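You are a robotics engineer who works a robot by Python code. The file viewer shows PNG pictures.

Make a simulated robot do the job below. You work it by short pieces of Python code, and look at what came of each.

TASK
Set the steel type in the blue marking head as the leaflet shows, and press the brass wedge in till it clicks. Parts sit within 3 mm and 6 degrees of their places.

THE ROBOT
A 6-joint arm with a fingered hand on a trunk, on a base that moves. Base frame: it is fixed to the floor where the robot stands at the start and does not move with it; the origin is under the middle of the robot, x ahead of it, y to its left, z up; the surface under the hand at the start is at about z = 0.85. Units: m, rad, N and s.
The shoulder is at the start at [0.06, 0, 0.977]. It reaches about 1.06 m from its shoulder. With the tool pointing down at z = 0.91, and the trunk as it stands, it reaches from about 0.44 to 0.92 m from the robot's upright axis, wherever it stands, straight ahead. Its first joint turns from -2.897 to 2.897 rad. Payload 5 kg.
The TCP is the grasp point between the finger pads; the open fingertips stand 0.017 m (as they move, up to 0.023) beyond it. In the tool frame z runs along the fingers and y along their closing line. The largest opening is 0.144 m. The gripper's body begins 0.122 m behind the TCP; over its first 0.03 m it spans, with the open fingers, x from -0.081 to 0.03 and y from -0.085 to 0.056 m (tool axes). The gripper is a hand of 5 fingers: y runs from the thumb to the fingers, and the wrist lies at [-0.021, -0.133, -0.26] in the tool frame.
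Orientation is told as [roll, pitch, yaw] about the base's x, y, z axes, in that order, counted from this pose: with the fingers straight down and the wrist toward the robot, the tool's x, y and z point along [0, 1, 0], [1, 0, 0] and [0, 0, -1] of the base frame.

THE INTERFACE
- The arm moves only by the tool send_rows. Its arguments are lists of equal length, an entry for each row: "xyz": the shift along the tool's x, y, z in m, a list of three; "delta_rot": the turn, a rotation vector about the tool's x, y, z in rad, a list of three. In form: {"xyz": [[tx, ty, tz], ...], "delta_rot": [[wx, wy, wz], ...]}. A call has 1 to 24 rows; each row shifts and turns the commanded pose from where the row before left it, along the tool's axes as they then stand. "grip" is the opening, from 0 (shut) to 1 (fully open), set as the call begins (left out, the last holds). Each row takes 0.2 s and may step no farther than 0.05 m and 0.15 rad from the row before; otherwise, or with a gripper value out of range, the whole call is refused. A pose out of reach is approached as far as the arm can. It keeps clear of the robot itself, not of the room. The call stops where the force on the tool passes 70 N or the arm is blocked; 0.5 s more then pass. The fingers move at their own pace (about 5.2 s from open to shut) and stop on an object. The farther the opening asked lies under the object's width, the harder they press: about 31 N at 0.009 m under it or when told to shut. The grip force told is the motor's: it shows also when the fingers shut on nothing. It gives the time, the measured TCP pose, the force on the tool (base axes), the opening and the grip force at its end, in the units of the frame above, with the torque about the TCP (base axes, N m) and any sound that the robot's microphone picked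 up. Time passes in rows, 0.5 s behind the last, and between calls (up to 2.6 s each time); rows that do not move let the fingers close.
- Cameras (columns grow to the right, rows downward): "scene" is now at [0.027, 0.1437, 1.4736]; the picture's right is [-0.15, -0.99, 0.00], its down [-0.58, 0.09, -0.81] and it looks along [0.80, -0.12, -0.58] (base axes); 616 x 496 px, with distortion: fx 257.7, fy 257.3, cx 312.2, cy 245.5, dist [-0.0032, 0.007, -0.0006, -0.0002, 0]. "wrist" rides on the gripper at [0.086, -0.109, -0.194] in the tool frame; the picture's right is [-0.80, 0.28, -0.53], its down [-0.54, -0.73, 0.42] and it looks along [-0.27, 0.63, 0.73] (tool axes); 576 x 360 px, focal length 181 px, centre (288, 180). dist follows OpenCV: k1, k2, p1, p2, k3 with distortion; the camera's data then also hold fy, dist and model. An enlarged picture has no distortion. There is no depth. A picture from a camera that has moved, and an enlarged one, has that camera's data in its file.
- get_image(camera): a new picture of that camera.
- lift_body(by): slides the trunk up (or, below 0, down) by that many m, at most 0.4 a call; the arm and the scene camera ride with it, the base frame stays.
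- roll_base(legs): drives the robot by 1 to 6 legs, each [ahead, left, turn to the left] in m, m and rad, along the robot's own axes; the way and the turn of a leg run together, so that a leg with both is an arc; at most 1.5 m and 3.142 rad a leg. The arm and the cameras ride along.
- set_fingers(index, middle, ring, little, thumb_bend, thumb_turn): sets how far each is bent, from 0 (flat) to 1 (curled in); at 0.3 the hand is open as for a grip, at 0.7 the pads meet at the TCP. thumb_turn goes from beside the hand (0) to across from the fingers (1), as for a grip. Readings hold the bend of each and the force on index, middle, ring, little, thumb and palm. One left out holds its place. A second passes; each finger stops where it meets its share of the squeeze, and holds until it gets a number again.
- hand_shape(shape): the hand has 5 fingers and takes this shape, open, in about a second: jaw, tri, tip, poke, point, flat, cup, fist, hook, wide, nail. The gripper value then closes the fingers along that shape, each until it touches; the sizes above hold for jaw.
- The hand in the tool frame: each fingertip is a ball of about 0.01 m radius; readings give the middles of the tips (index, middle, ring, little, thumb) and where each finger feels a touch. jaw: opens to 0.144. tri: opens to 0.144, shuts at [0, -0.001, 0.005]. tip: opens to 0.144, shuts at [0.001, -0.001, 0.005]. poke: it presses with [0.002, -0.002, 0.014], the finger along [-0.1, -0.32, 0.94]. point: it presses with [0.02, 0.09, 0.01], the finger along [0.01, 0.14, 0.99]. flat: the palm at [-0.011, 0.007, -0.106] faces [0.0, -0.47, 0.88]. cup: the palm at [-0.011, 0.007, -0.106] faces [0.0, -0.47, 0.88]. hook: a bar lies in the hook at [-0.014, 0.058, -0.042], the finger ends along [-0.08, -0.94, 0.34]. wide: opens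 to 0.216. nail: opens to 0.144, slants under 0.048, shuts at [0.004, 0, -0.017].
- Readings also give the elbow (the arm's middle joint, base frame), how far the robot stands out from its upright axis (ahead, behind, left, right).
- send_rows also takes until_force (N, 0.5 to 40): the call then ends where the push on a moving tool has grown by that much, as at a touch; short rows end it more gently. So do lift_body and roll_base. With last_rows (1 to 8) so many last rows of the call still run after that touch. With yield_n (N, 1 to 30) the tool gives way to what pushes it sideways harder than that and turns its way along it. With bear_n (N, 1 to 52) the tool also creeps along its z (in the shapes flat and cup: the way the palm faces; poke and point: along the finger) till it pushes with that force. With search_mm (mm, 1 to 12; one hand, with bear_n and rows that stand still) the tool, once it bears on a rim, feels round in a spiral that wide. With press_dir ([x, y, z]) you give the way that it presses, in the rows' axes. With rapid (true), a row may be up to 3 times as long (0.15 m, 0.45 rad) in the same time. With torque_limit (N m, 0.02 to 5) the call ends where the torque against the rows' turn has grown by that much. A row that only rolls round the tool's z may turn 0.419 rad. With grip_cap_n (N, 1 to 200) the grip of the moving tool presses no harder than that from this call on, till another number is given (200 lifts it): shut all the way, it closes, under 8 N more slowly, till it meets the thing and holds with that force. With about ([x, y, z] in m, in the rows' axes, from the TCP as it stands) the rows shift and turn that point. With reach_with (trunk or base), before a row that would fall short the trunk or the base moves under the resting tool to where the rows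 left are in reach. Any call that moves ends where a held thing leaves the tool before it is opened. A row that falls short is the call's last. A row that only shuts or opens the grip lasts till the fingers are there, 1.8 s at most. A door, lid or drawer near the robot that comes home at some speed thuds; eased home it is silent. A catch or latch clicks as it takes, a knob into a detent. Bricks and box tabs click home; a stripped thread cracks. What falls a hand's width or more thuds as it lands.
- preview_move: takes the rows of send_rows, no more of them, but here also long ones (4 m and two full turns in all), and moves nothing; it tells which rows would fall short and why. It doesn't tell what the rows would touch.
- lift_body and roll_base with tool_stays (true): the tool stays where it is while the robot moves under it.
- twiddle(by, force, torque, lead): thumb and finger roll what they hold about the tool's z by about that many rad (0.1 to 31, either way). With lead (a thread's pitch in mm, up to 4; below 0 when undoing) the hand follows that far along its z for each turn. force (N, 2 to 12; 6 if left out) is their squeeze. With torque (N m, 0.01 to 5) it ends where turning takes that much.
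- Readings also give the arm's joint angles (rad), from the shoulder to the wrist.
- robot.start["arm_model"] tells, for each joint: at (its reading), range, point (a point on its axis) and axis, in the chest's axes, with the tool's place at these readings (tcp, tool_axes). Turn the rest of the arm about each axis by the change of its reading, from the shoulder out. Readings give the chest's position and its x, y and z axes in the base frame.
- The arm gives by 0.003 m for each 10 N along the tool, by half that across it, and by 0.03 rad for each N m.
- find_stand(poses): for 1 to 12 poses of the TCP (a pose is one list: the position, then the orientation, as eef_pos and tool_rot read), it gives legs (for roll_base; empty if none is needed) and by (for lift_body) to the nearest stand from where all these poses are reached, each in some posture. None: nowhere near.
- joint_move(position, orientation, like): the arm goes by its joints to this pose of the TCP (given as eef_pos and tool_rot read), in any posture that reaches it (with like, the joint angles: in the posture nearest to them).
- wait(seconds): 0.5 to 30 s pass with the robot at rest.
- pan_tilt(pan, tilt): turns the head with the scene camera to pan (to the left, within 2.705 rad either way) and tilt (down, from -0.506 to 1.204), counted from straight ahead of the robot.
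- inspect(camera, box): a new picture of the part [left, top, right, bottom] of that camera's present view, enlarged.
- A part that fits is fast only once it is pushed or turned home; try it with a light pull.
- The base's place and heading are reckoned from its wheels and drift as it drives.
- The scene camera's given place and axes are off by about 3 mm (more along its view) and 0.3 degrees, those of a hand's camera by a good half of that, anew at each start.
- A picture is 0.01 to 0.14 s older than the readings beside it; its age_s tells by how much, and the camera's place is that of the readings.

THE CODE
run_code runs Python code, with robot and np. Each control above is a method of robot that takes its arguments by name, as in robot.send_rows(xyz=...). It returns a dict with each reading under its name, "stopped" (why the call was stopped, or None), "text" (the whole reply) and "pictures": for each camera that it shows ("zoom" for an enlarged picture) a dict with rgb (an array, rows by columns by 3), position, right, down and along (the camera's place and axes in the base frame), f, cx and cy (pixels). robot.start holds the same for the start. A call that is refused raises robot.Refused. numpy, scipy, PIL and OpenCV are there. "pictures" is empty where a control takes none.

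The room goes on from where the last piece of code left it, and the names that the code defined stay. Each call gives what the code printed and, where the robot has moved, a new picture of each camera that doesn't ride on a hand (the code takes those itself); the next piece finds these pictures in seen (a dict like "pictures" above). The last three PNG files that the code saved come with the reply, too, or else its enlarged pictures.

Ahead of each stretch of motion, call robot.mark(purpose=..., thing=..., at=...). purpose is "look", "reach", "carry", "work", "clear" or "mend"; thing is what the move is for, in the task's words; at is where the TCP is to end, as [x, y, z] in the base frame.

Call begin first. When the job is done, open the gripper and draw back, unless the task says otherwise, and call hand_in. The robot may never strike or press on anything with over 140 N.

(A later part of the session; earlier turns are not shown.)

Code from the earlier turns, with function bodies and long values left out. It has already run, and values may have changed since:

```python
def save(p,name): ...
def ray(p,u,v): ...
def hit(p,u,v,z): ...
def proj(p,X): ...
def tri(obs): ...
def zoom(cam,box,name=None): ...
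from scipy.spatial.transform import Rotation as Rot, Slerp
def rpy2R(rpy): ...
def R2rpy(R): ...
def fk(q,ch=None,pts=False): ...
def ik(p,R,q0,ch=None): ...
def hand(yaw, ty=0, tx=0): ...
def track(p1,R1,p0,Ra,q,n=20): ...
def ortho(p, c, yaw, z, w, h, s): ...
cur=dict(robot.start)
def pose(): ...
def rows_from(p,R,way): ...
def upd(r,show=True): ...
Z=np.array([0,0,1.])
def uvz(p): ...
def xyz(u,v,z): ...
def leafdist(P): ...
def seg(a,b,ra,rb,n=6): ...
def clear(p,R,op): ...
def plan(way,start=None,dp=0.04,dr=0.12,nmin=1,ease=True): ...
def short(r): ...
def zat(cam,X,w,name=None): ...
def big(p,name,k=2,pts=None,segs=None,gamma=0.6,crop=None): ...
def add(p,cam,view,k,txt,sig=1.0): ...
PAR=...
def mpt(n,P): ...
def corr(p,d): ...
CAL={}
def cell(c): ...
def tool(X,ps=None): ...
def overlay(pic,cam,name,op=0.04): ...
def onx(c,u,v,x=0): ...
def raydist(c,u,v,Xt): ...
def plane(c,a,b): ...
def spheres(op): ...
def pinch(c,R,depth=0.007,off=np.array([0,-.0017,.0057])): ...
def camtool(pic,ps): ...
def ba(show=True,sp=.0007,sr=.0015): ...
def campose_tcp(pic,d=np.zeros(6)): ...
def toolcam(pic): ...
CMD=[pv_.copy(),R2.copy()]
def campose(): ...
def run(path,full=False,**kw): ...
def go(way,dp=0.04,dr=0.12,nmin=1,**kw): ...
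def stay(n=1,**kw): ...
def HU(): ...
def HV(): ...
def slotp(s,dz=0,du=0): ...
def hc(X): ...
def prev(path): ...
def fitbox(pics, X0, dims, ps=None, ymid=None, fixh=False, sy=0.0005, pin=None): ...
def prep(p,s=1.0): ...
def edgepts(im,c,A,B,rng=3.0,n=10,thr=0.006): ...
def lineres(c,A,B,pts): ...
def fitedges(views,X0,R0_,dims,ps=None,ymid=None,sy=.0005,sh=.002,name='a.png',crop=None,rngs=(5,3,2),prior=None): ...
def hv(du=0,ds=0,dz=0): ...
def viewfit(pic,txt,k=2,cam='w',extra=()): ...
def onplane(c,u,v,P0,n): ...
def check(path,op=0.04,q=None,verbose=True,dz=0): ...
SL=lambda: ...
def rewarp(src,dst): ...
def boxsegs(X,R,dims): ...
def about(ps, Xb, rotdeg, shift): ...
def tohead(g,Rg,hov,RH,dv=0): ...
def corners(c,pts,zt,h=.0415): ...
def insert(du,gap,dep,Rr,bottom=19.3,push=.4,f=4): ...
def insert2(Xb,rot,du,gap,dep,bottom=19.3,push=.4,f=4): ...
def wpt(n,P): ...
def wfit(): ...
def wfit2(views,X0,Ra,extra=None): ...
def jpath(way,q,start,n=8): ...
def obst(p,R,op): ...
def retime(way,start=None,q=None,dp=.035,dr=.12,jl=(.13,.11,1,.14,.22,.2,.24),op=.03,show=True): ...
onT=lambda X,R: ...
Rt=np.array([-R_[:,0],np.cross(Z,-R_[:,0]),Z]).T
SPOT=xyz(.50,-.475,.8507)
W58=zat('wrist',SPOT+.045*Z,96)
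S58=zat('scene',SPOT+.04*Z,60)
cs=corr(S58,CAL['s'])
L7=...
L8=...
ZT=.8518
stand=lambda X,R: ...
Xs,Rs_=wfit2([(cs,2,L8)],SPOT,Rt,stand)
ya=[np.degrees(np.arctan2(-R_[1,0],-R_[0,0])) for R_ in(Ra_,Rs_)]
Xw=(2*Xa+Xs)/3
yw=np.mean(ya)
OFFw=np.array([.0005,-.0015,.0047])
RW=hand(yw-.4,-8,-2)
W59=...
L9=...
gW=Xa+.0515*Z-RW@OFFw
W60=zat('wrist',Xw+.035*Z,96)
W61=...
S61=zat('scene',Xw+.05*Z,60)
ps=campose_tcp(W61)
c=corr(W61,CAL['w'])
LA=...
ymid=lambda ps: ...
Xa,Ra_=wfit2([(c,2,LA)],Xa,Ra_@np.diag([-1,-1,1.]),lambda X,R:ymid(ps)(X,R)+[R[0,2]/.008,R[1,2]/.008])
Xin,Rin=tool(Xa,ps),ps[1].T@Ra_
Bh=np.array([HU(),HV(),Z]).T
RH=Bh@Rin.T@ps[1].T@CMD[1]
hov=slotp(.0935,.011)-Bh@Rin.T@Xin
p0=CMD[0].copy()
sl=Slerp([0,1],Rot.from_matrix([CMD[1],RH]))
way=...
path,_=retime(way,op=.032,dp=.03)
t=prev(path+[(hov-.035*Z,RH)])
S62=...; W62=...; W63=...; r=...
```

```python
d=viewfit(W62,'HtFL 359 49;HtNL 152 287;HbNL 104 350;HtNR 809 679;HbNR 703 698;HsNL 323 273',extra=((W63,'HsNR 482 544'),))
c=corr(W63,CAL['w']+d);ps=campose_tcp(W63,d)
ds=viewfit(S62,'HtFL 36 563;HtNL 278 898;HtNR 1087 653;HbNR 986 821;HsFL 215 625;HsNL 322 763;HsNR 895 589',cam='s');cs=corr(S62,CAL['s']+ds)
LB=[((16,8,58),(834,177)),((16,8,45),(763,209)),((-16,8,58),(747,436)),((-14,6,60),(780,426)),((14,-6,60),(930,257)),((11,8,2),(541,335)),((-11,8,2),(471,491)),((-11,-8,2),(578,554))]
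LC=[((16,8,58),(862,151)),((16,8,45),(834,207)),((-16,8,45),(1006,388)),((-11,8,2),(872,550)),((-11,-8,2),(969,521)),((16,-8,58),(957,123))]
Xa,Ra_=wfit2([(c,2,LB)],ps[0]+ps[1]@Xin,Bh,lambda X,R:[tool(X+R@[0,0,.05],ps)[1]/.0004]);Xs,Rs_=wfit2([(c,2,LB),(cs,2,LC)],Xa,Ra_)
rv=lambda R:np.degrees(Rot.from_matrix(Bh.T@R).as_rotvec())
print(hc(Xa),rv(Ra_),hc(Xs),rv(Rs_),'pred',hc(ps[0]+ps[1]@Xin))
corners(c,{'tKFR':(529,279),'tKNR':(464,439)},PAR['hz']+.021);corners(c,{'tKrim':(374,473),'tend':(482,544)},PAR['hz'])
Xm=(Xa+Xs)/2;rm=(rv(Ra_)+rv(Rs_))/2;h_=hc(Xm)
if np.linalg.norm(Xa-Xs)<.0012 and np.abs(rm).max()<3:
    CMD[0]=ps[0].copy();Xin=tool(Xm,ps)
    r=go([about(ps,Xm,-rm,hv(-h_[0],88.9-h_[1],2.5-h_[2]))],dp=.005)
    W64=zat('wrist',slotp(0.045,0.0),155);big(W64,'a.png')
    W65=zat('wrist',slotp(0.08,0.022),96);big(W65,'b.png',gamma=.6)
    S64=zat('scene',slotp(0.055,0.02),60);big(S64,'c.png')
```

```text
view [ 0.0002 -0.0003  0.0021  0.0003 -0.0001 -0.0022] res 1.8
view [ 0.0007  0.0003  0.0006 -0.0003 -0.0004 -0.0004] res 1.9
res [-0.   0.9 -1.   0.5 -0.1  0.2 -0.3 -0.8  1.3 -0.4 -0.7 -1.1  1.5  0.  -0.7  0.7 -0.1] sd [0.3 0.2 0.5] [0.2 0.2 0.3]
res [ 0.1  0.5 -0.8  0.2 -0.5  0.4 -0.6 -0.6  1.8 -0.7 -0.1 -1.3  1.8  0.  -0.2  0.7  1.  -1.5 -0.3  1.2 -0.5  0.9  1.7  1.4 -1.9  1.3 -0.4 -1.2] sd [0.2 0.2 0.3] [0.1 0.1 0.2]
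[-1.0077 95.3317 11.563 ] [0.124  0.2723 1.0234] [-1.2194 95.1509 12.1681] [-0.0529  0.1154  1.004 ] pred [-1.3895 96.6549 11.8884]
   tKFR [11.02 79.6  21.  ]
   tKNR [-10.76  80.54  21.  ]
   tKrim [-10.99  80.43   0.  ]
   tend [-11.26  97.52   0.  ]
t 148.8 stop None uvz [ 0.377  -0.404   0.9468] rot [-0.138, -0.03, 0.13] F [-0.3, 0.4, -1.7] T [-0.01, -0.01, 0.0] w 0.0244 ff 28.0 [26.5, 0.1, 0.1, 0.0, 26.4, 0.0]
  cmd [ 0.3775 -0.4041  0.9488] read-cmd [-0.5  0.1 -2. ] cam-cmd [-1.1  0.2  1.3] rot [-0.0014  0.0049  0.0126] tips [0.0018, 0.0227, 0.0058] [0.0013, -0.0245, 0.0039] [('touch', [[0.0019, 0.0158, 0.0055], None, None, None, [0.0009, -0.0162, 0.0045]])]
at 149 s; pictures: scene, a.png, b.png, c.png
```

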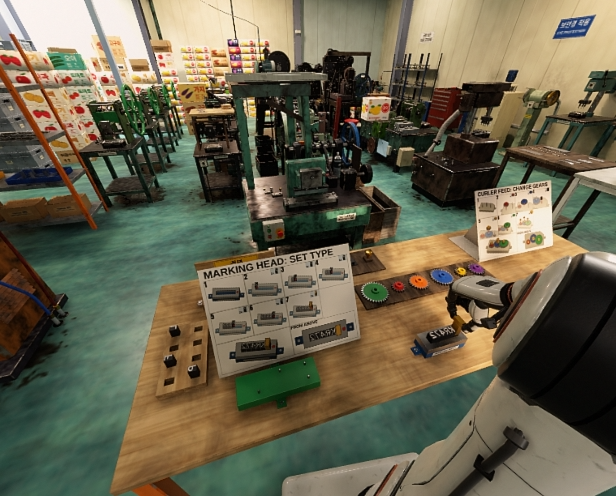

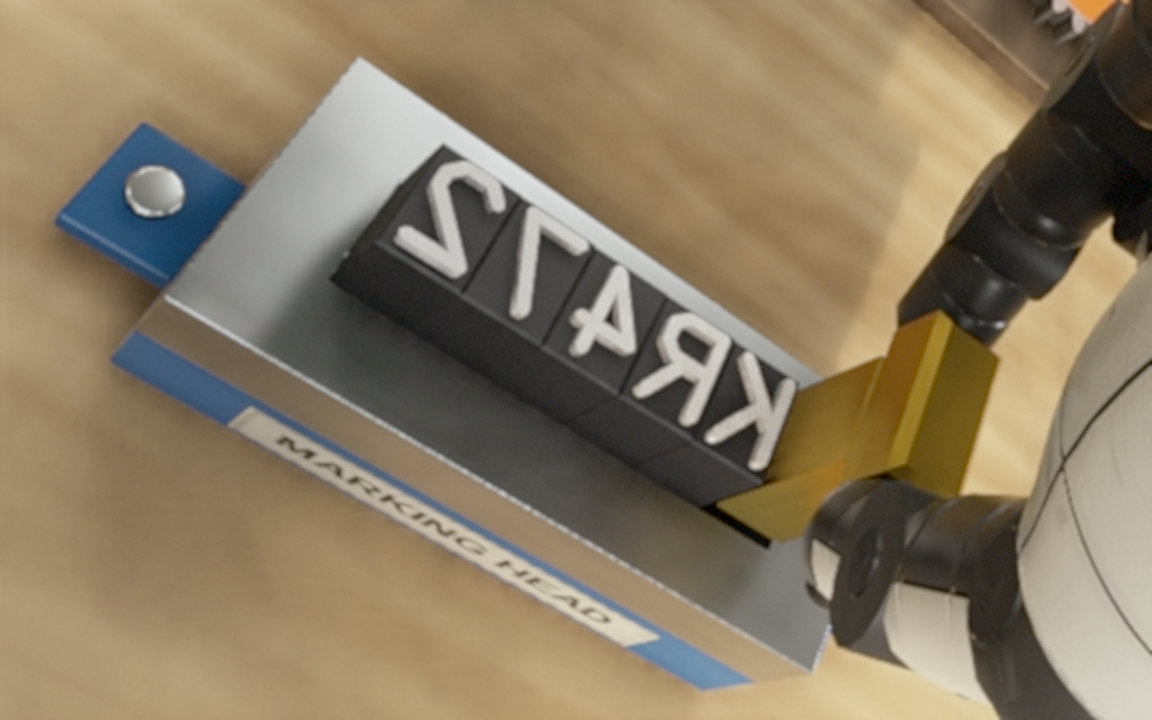

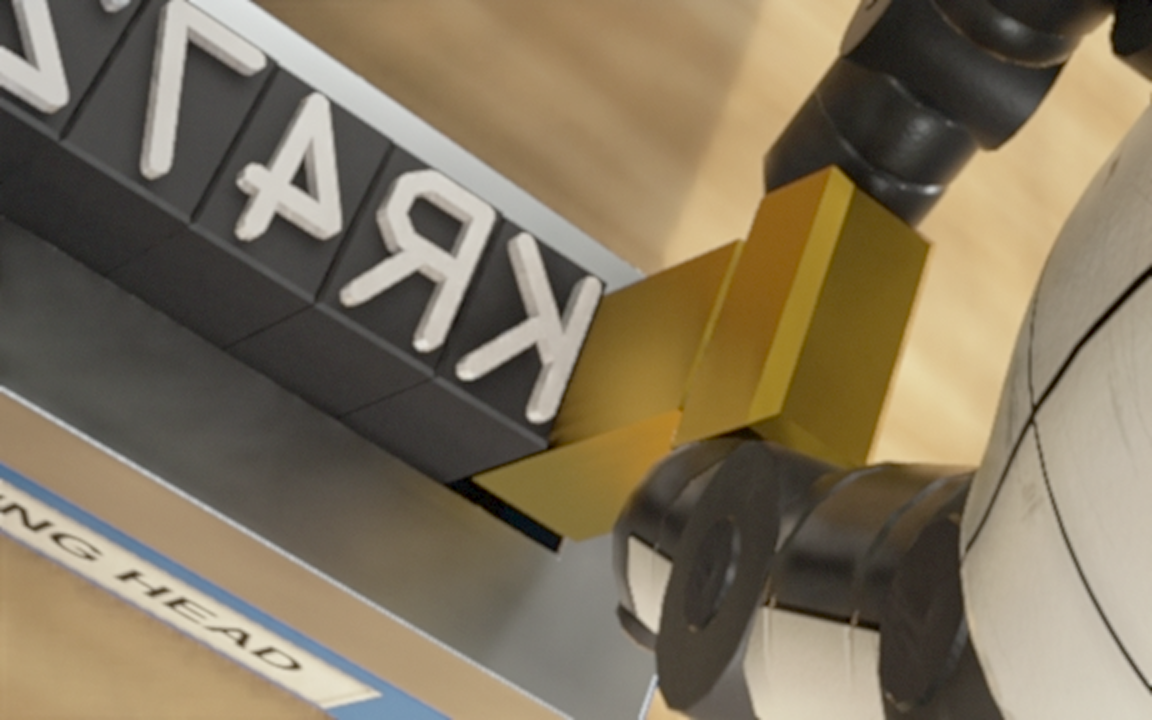

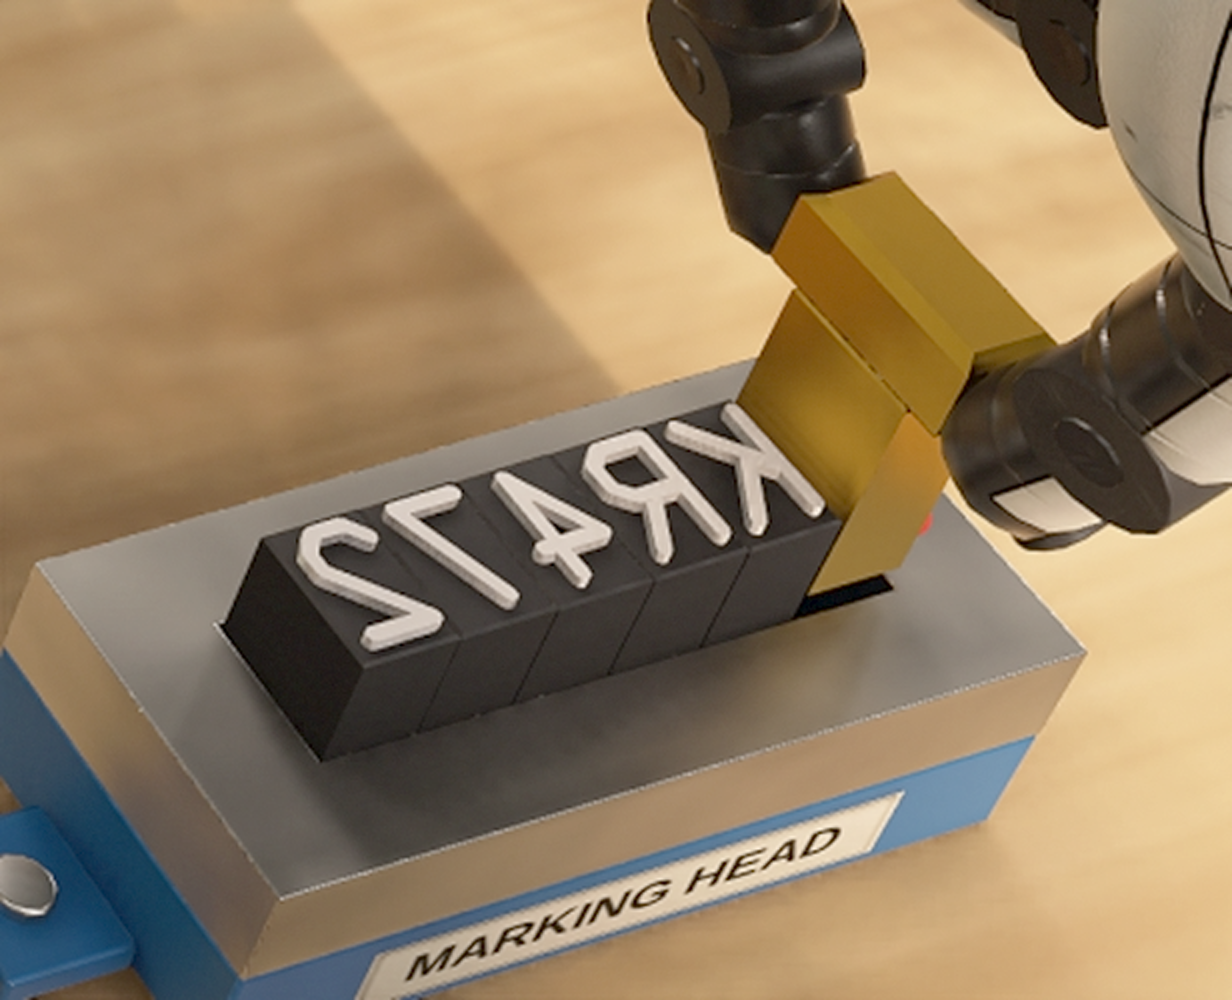

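```python
d=viewfit(W64,'HtFL 359 56;HtNL 164 295;HbNL 111 359;HtNR 811 673;HbNR 702 691;HsNL 331 278',extra=((W65,'HsNR 558 553'),))
c=corr(W65,CAL['w']+d);ps=campose_tcp(W65,d);h_=hc(ps[0]+ps[1]@Xin);print(h_)
corners(c,{'tNL':(471,479),'tNR':(578,542)},PAR['hz']+h_[2]*1e-3+.002)
CMD[0]=ps[0].copy();p0=CMD[0].copy();Rr=CMD[1];du,dsl=-h_[0],88.8-h_[1];print(du,dsl)
if abs(du)<1 and abs(dsl)<1.2:
    r=run([(p0+hv(du,dsl,z-h_[2]),Rr) for z in(1.2,-1.5,-4.5,-8.5,-12.5,-16,-18.5,-20)],until_force=5,full=True)
    W66=zat('wrist',slotp(0.045,0.0),160);big(W66,'a.png')
    S66=zat('scene',slotp(0.055,0.02),60);big(S66,'c.png')
```

```text
view [-0.0002  0.0003  0.002   0.0013 -0.0009 -0.0014] res 1.7
[ 0.1828 89.2742  2.1788]
   tNL [-11.02  81.     4.18]
   tNR [-10.62  97.35   4.18]
-0.1828035391681939 -0.4741686198292001
time: 151.1
eef_pos: [0.4309, -0.3431, 0.9286]
tool_rot: [-0.138, -0.03, 0.132]
force: [-0.6, -2.1, -1.8]
ft_torque: [0.04, 0.0, 0.05]
grip_width: 0.0252
finger_force: 28.0
shape: tip
bend: [0.63, 1.0, 1.0, 1.0, 0.63, 1.0]
finger forces: [25.9, 0.0, 0.1, 0.0, 27.6, 0.0]
fingertips: [[0.0018, 0.0227, 0.0058], [-0.0123, -0.0032, -0.0848], [-0.0354, -0.0072, -0.0924], [-0.052, -0.0079, -0.0999], [0.0013, -0.0245, 0.0039]]
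touch: [[0.0026, 0.016, 0.0056], -, -, -, [0.0014, -0.0156, 0.0037]]
joint angles: [0.984, 0.084, 0.0, 2.145, 0.716, 0.808, -2.042]
elbow: [0.0972, -0.0554, 1.406]
joints allow a turn about the tool's z of: [0.524, -1.222]
trunk travel left (down, up): [-0.465, 0.125]
robot x, y, heading: [0.0002, 0.0019, 0.001]
stands out: [0.49, 0.319, 0.319, 0.411]
chest position: [0.0007, -0.0015, 1.0566]
chest axes: [[1.0, -0.0001, -0.0003], [0.0001, 1.0, 0.0007], [0.0003, -0.0007, 1.0]]
head pan, tilt: [-0.148, 0.621]
heard: snap
stopped in row 8: the force on the tool changed by as much as was asked; the commanded pose now lies on the row's line, as far along as the tool got
time: 151.1
eef_pos: [0.4309, -0.3431, 0.9286]
tool_rot: [-0.138, -0.03, 0.132]
force: [-0.6, -2.1, -1.8]
ft_torque: [0.04, 0.0, 0.05]
grip_width: 0.0252
finger_force: 28.0
shape: tip
bend: [0.63, 1.0, 1.0, 1.0, 0.63, 1.0]
finger forces: [25.9, 0.0, 0.1, 0.0, 27.6, 0.0]
fingertips: [[0.0018, 0.0227, 0.0058], [-0.0123, -0.0032, -0.0848], [-0.0354, -0.0072, -0.0924], [-0.052, -0.0079, -0.0999], [0.0013, -0.0245, 0.0039]]
touch: [[0.0026, 0.016, 0.0056], -, -, -, [0.0014, -0.0156, 0.0037]]
joint angles: [0.984, 0.084, 0.0, 2.145, 0.716, 0.808, -2.042]
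elbow: [0.0972, -0.0554, 1.406]
joints allow a turn about the tool's z of: [0.524, -1.222]
trunk travel left (down, up): [-0.465, 0.125]
robot x, y, heading: [0.0002, 0.0019, 0.001]
stands out: [0.49, 0.319, 0.319, 0.411]
chest position: [0.0007, -0.0015, 1.0566]
chest axes: [[1.0, -0.0001, -0.0003], [0.0001, 1.0, 0.0007], [0.0003, -0.0007, 1.0]]
head pan, tilt: [-0.148, 0.621]
heard: snap
stopped in row 8: the force on the tool changed by as much as was asked; the commanded pose now lies on the row's line, as far along as the tool got
  cmd [ 0.3765 -0.4033  0.9289] read-cmd [-1.   0.3 -0.3] cam-cmd [ 0.5 -0.2  0.1] rot [ 0.0001  0.0024 -0.0004] tips [0.0018, 0.0227, 0.0058] [0.0013, -0.0245, 0.0039] [('touch', [[0.0026, 0.016, 0.0056], None, None, None, [0.0014, -0.0156, 0.0037]]), ('heard', 'snap'), ('stopped in row 8', "the force on the tool changed by as much as was asked; the commanded pose now lies on the row's line, as far along as the tool got")]
at 151 s; pictures: scene, a.png, c.png
```

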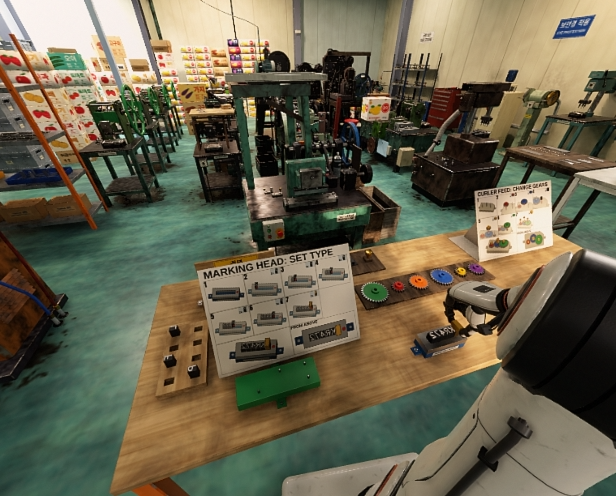

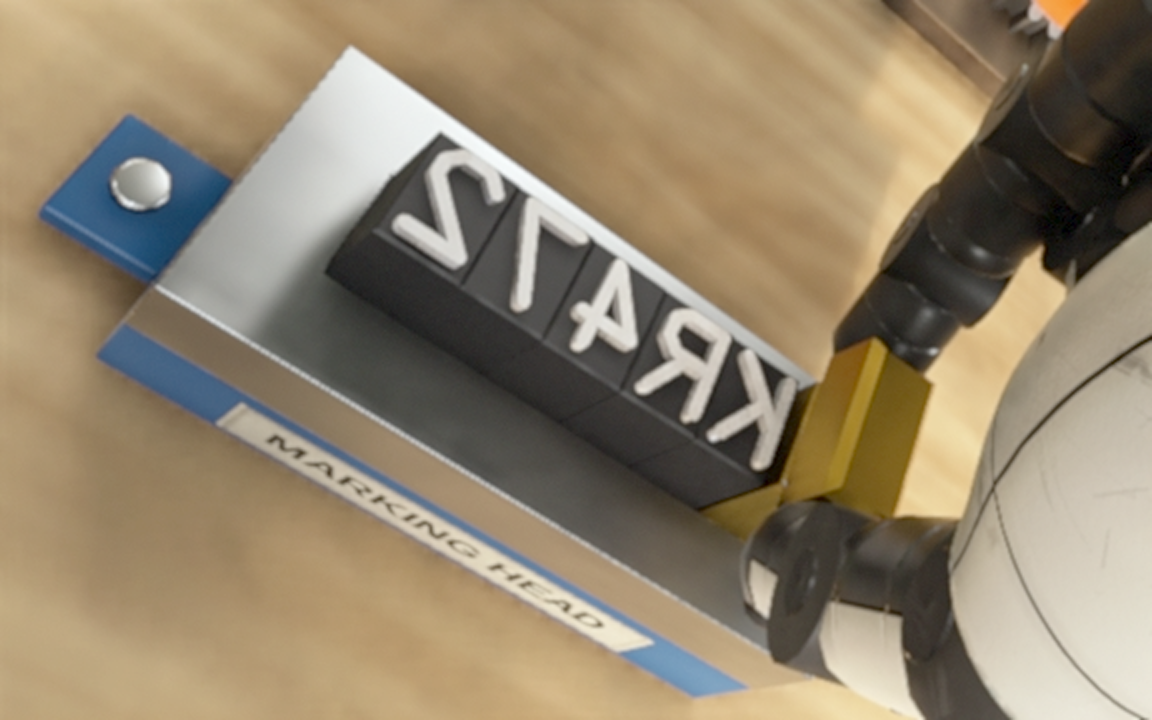

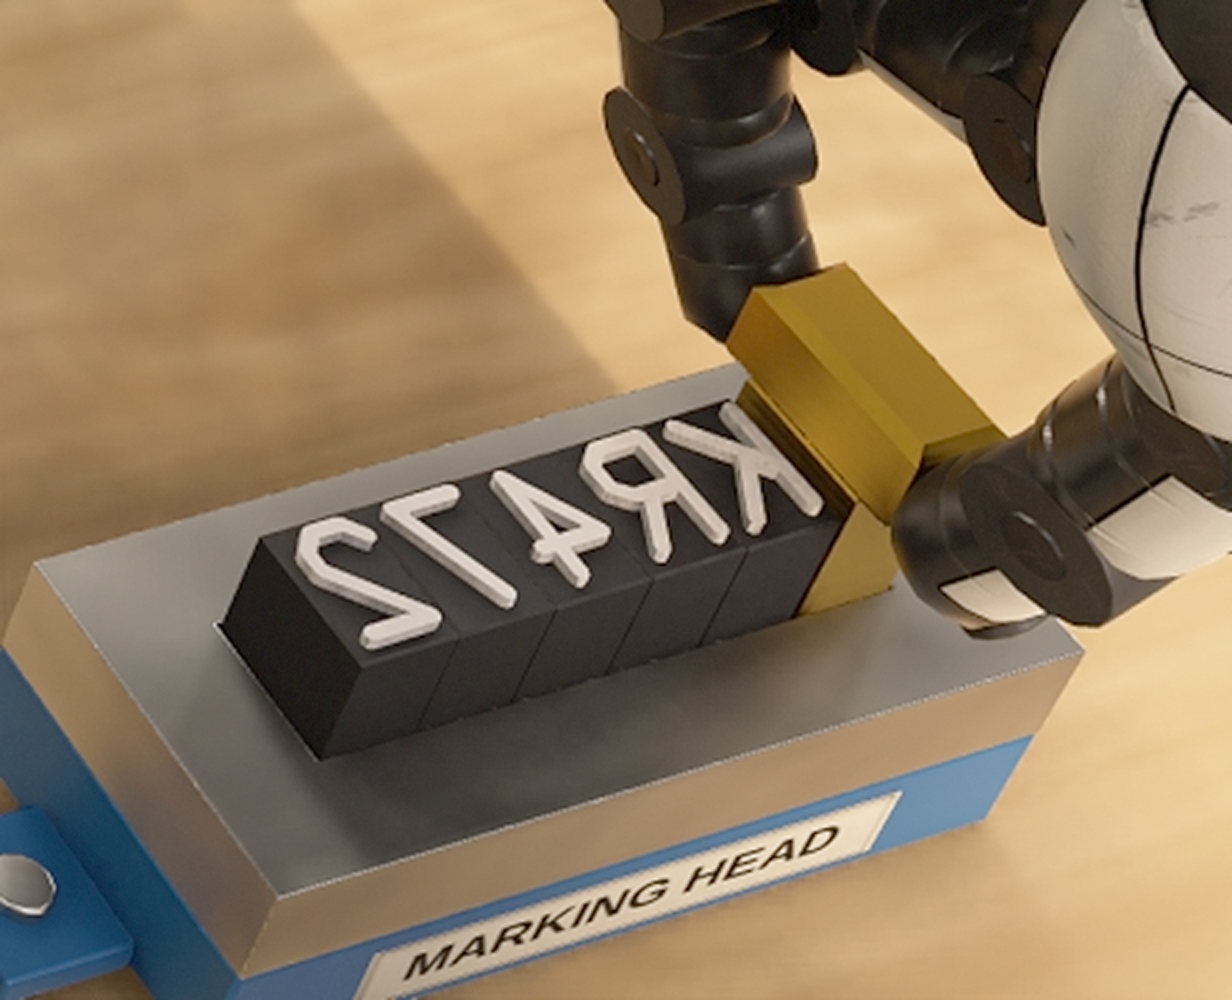

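```python
print(CMD[0], Xin)
print(cur['text'])
big(zat('scene',slotp(0.03,0.02),70),'a.png')
w=robot.get_image(camera='wrist')
from PIL import Image
Image.fromarray(w['pictures']['wrist']['rgb']).resize((1152,720),Image.LANCZOS).save('b.png')
```

```text
[ 0.4319 -0.3433  0.9289] [ 0.0087 -0.0015  0.0539]
time: 151.1
eef_pos: [0.4309, -0.3431, 0.9286]
tool_rot: [-0.138, -0.03, 0.132]
force: [-0.6, -2.1, -1.8]
ft_torque: [0.04, 0.0, 0.05]
grip_width: 0.0252
finger_force: 28.0
shape: tip
bend: [0.63, 1.0, 1.0, 1.0, 0.63, 1.0]
finger forces: [25.9, 0.0, 0.1, 0.0, 27.6, 0.0]
fingertips: [[0.0018, 0.0227, 0.0058], [-0.0123, -0.0032, -0.0848], [-0.0354, -0.0072, -0.0924], [-0.052, -0.0079, -0.0999], [0.0013, -0.0245, 0.0039]]
touch: [[0.0026, 0.016, 0.0056], -, -, -, [0.0014, -0.0156, 0.0037]]
joint angles: [0.984, 0.084, 0.0, 2.145, 0.716, 0.808, -2.042]
elbow: [0.0972, -0.0554, 1.406]
joints allow a turn about the tool's z of: [0.524, -1.222]
trunk travel left (down, up): [-0.465, 0.125]
robot x, y, heading: [0.0002, 0.0019, 0.001]
stands out: [0.49, 0.319, 0.319, 0.411]
chest position: [0.0007, -0.0015, 1.0566]
chest axes: [[1.0, -0.0001, -0.0003], [0.0001, 1.0, 0.0007], [0.0003, -0.0007, 1.0]]
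head pan, tilt: [-0.148, 0.621]
heard: snap
stopped in row 8: the force on the tool changed by as much as was asked; the commanded pose now lies on the row's line, as far along as the tool got
at 151 s; pictures: a.png, b.png
```

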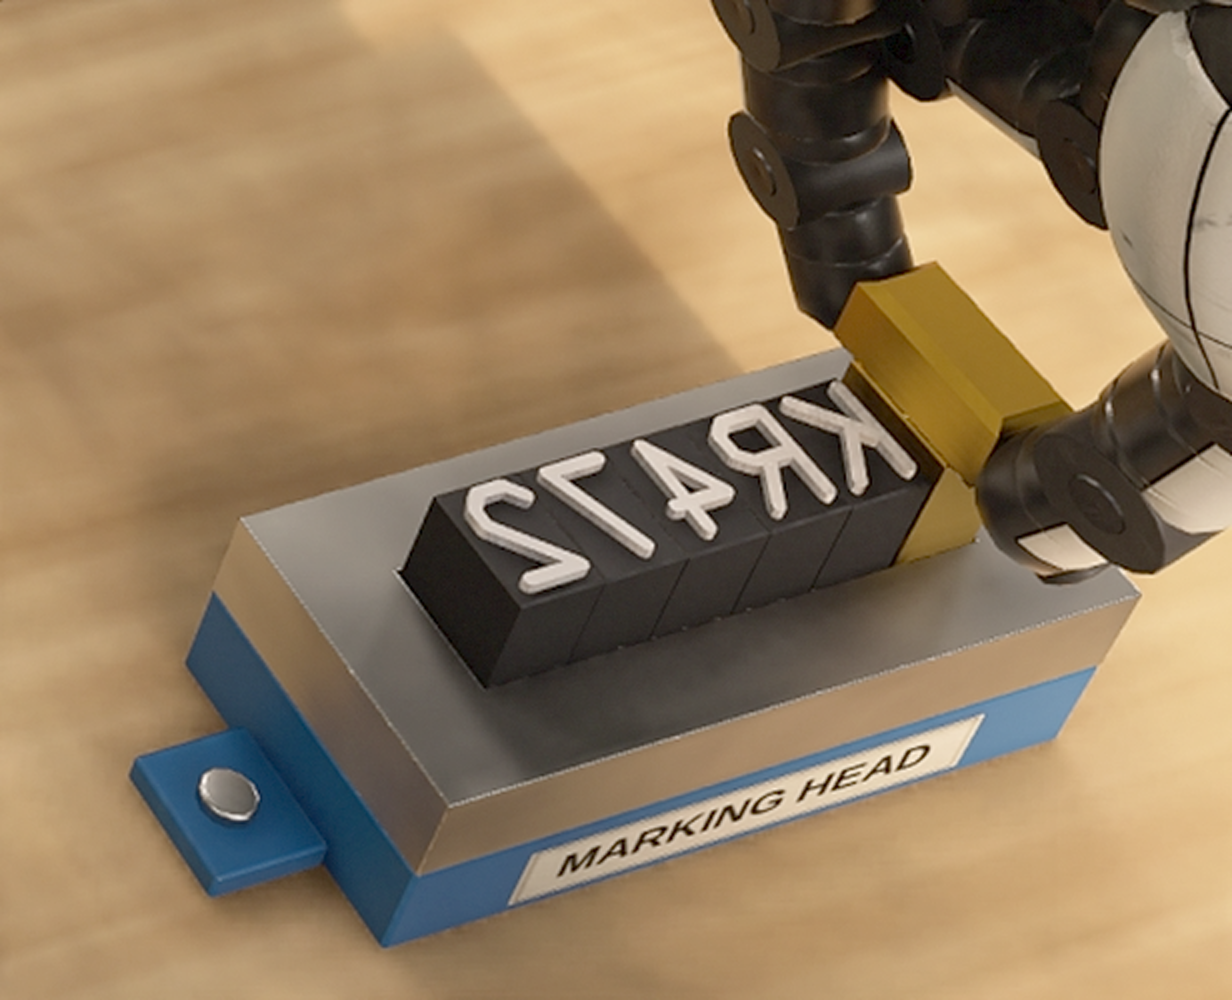

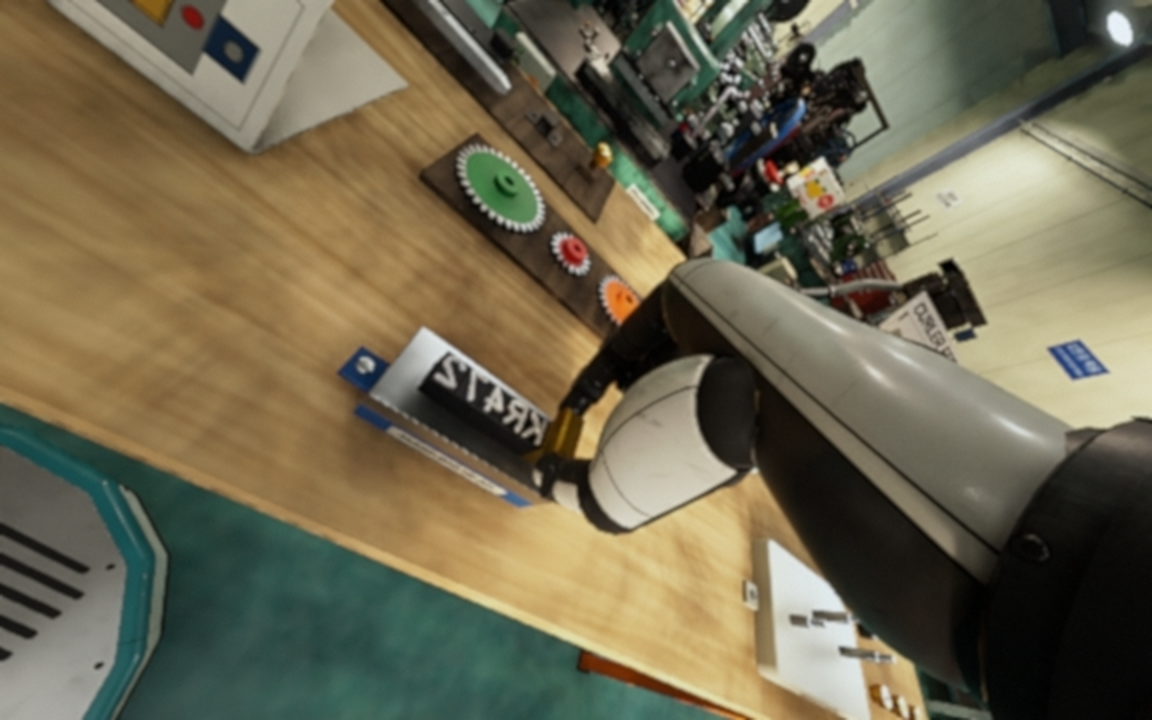

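```python
p0=CMD[0].copy();R0=CMD[1]
robot.mark(purpose='work',thing='brass wedge',at=list(map(float,p0+hv(0,0,-5))))
r=run([(p0+hv(0,0,-d),R0) for d in (1,2,3,4,5,6,7,8)],until_force=15)
print(r['force'],r['eef_pos'],r.get('heard'))
big(zat('scene',slotp(0.03,0.02),70),'a.png')
```

```text
t 153.4 stop stopped in row 8: the force on the tool changed by as much as was asked; the commanded pose now lies on the row's line, as far along as the tool got uvz [ 0.3753 -0.4031  0.9283] rot [-0.134, -0.03, 0.127] F [-1.6, -1.0, 0.3] T [-0.03, 0.05, 0.09] w 0.0258 ff 28.4 [26.5, 0.0, 0.0, 0.1, 28.8, 0.1]
time: 153.4
eef_pos: [0.4308, -0.3432, 0.9283]
tool_rot: [-0.134, -0.03, 0.127]
force: [-1.6, -1.0, 0.3]
ft_torque: [-0.03, 0.05, 0.09]
grip_width: 0.0258
finger_force: 28.4
shape: tip
bend: [0.63, 1.0, 1.0, 1.0, 0.63, 1.0]
finger forces: [26.5, 0.0, 0.0, 0.1, 28.8, 0.1]
fingertips: [[0.0018, 0.0227, 0.0058], [-0.0123, -0.0032, -0.0848], [-0.0354, -0.0072, -0.0924], [-0.052, -0.0079, -0.0999], [0.0013, -0.0245, 0.0039]]
touch: [[0.0021, 0.0159, 0.0041], -, -, -, [0.0018, -0.0158, 0.0047]]
joint angles: [0.986, 0.086, 0.0, 2.145, 0.719, 0.808, -2.04]
elbow: [0.0964, -0.0579, 1.4032]
joints allow a turn about the tool's z of: [0.524, -1.222]
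trunk travel left (down, up): [-0.465, 0.125]
robot x, y, heading: [0.0002, 0.0019, 0.001]
stands out: [0.49, 0.319, 0.319, 0.412]
chest position: [0.0006, -0.0013, 1.0566]
chest axes: [[1.0, 0.0, -0.0002], [0.0, 1.0, 0.0006], [0.0002, -0.0006, 1.0]]
head pan, tilt: [-0.148, 0.621]
stopped in row 8: the force on the tool changed by as much as was asked; the commanded pose now lies on the row's line, as far along as the tool got
  cmd [ 0.3763 -0.4034  0.9286] read-cmd [-1.   0.3 -0.3] cam-cmd [ 0.5 -0.2  0.1] rot [ 0.0679  0.0196 -0.0651] tips [0.0018, 0.0227, 0.0058] [0.0013, -0.0245, 0.0039] [('touch', [[0.0021, 0.0159, 0.0041], None, None, None, [0.0018, -0.0158, 0.0047]]), ('stopped in row 8', "the force on the tool changed by as much as was asked; the commanded pose now lies on the row's line, as far along as the tool got")]
[-1.6, -1.0, 0.3] [0.4308, -0.3432, 0.9283] None
at 153 s; pictures: scene, a.png
```

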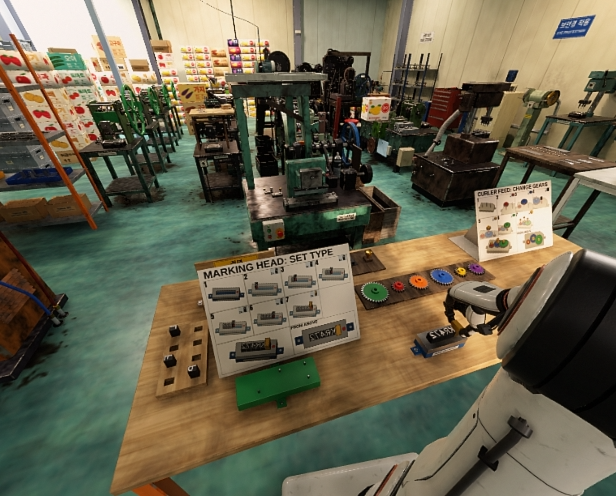

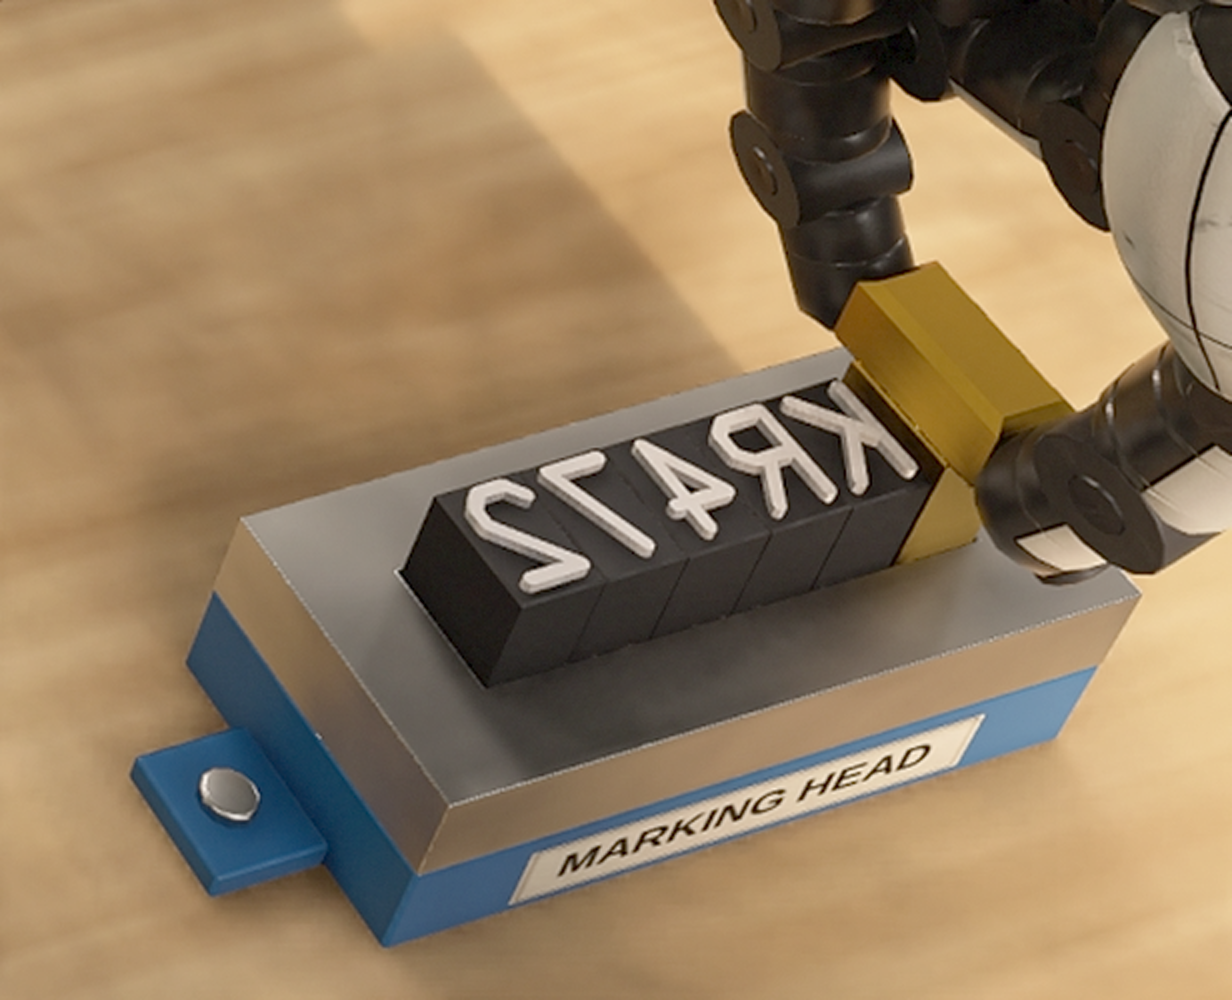

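```python
z=robot.inspect(camera='scene',box=[218,300,358,375])['pictures']['zoom'];big(z,'a.png')
z=robot.inspect(camera='scene',box=[222,325,292,372])['pictures']['zoom'];big(z,'b.png')
big(zat('scene',slotp(0.045,0.02),30),'c.png')
```

```text
at 153 s; pictures: a.png, b.png, c.png
```

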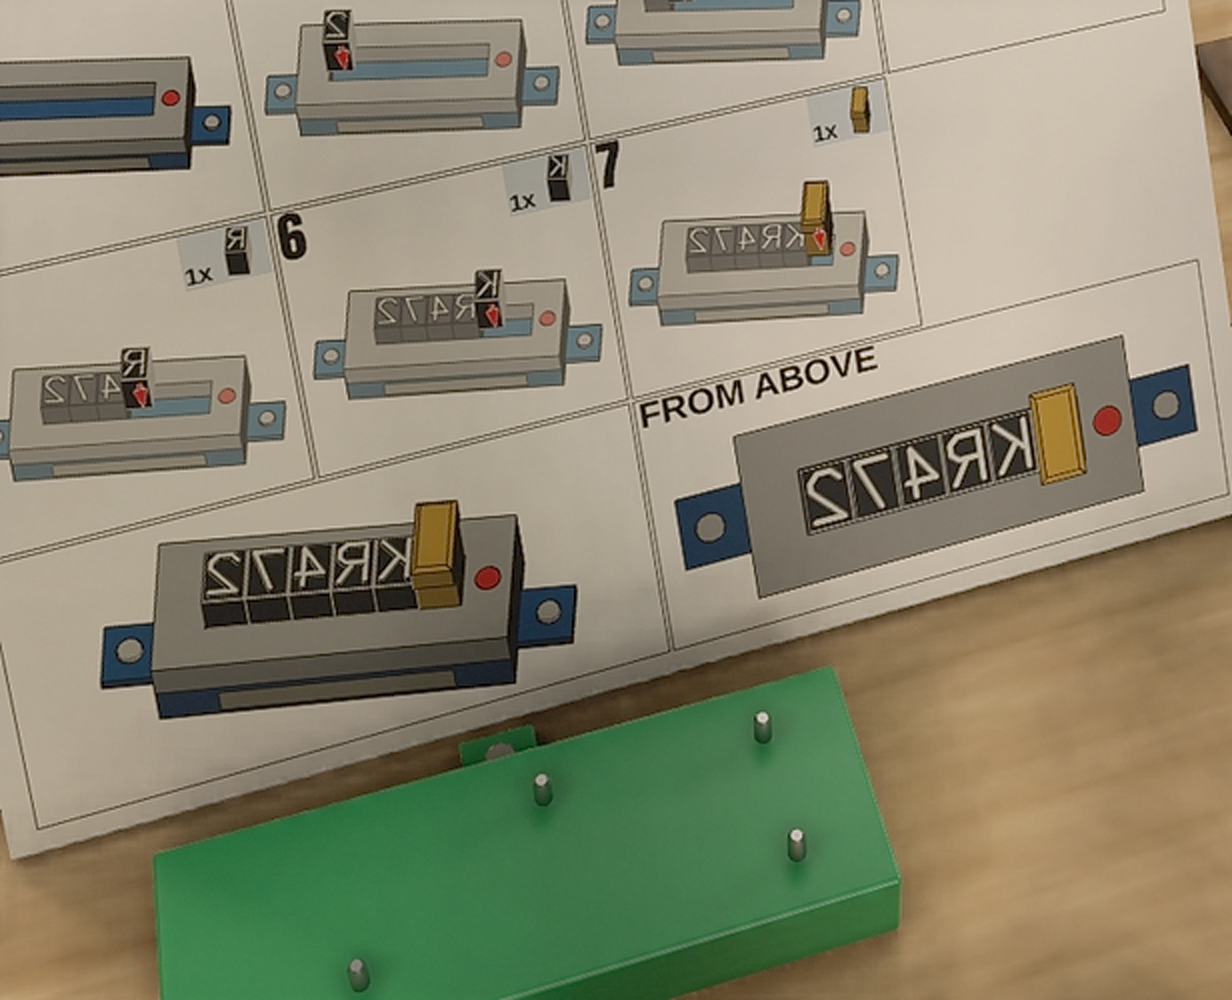

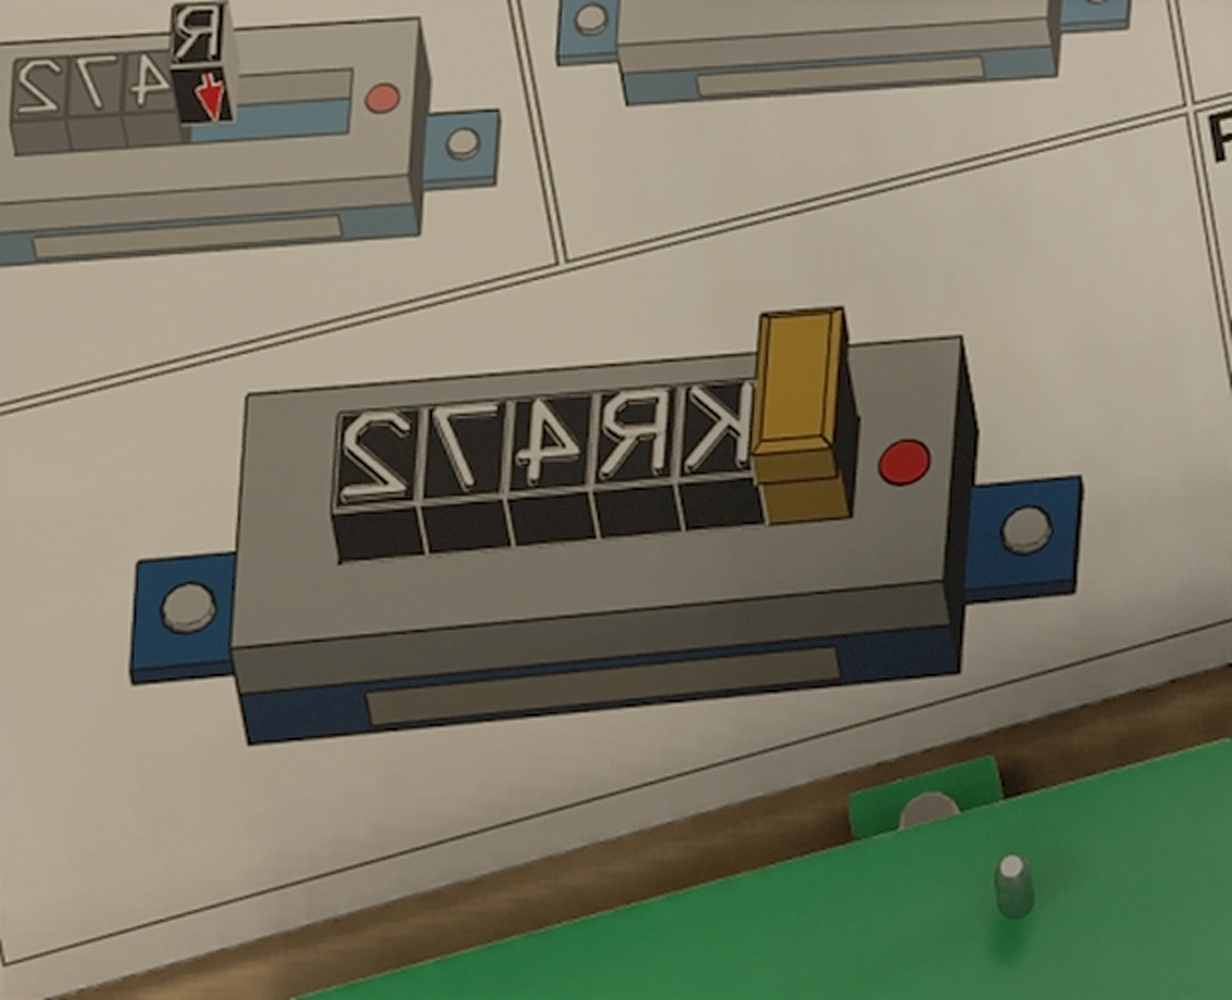

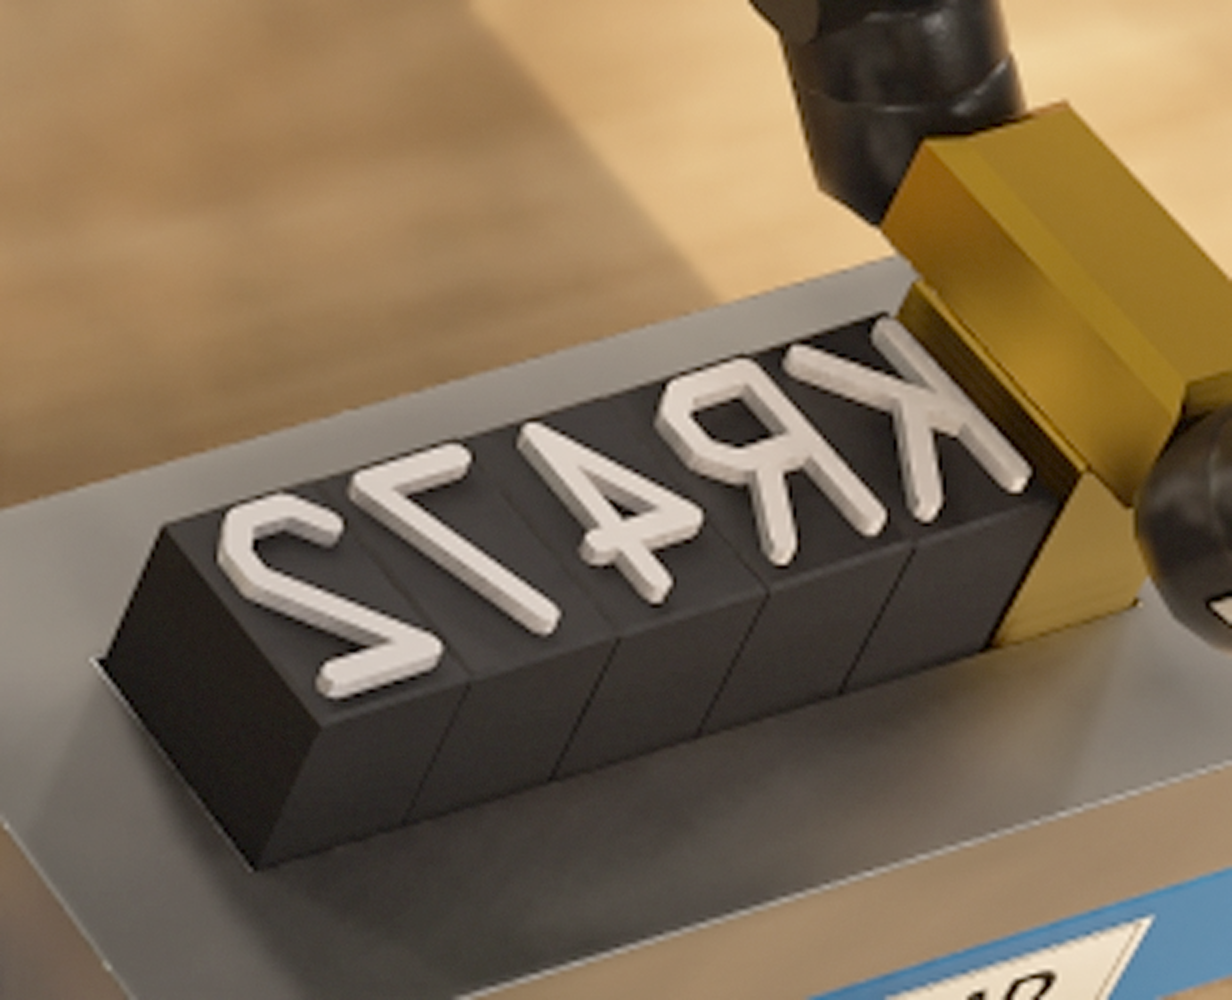

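```python
z=zat('scene',slotp(0.045,0.02),30)
H,W=z['rgb'].shape[:2];k=1232/W
def ray_(px):
    x=(px[0]+.5)/k-.5;y=(px[1]+.5)/k-.5
    d=np.array(z['along'])+np.array(z['right'])*(x-z['cx'])/z['f']+np.array(z['down'])*(y-z['cy'])/z['f'];return d/np.linalg.norm(d)
o=np.array(z['position'])
def height(pb,pt):
    d=ray_(pb);B=o+d*(PAR['hz']-o[2])/d[2];e=ray_(pt)
    A=np.stack([e,-Z],1);t=np.linalg.lstsq(A,B-o,rcond=None)[0];return hc(B).round(1),round(t[1]*1e3,1)
print('shank',height((997,647),(1088,472)),'K',height((990,648),(1063,503)),'2',height((257,870),(324,727)))
p0=CMD[0].copy();R0=CMD[1]
robot.mark(purpose='work',thing='brass wedge',at=list(map(float,p0+hv(0,0,2))))
r=run([(p0+hv(0,0,d),R0) for d in (1,2,3,3,3)])
print(r['force'],r['eef_pos'],r.get('heard'))
print(r['text'])
big(zat('scene',slotp(0.045,0.02),30),'c.png')
```

```text
shank (array([-11.5,  83.5,   0. ]), np.float64(26.3)) K (array([-11.4,  82.8,   0. ]), np.float64(21.7)) 2 (array([-11.7,   2.5,   0. ]), np.float64(21.8))
t 154.5 stop None uvz [ 0.3753 -0.4031  0.9286] rot [-0.133, -0.027, 0.128] F [-1.4, -2.6, -5.2] T [0.0, 0.03, 0.04] w 0.025 ff 27.9 [26.0, 0.0, 0.0, 0.0, 27.7, 0.1]
  cmd [ 0.3763 -0.4034  0.9316] read-cmd [-1.   0.3 -3. ] cam-cmd [ 0.5 -0.1 -2.6] rot [ 0.0688  0.0207 -0.0651] tips [0.0018, 0.0227, 0.0058] [0.0013, -0.0245, 0.0039] [('mean force', [-1.29, -2.64, -5.34]), ('touch', [[0.0017, 0.0157, 0.0046], None, None, None, [0.0015, -0.0162, 0.004]])]
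[-1.4, -2.6, -5.2] [0.4308, -0.3432, 0.9286] None
time: 154.5
eef_pos: [0.4308, -0.3432, 0.9286]
tool_rot: [-0.133, -0.027, 0.128]
force: [-1.4, -2.6, -5.2]
mean force: [-1.29, -2.64, -5.34]
ft_torque: [0.0, 0.03, 0.04]
grip_width: 0.025
finger_force: 27.9
shape: tip
bend: [0.63, 1.0, 1.0, 1.0, 0.63, 1.0]
finger forces: [26.0, 0.0, 0.0, 0.0, 27.7, 0.1]
fingertips: [[0.0018, 0.0227, 0.0058], [-0.0123, -0.0032, -0.0848], [-0.0354, -0.0072, -0.0924], [-0.052, -0.0079, -0.0999], [0.0013, -0.0245, 0.0039]]
touch: [[0.0017, 0.0157, 0.0046], -, -, -, [0.0015, -0.0162, 0.004]]
joint angles: [0.986, 0.086, 0.0, 2.145, 0.716, 0.81, -2.037]
elbow: [0.0964, -0.0579, 1.4032]
joints allow a turn about the tool's z of: [0.524, -1.222]
trunk travel left (down, up): [-0.465, 0.125]
robot x, y, heading: [0.0002, 0.0019, 0.001]
stands out: [0.49, 0.319, 0.319, 0.412]
chest position: [0.0009, -0.0016, 1.0566]
chest axes: [[1.0, 0.0, -0.0004], [0.0, 1.0, 0.0008], [0.0004, -0.0008, 1.0]]
head pan, tilt: [-0.148, 0.621]
at 155 s; pictures: scene, c.png
```

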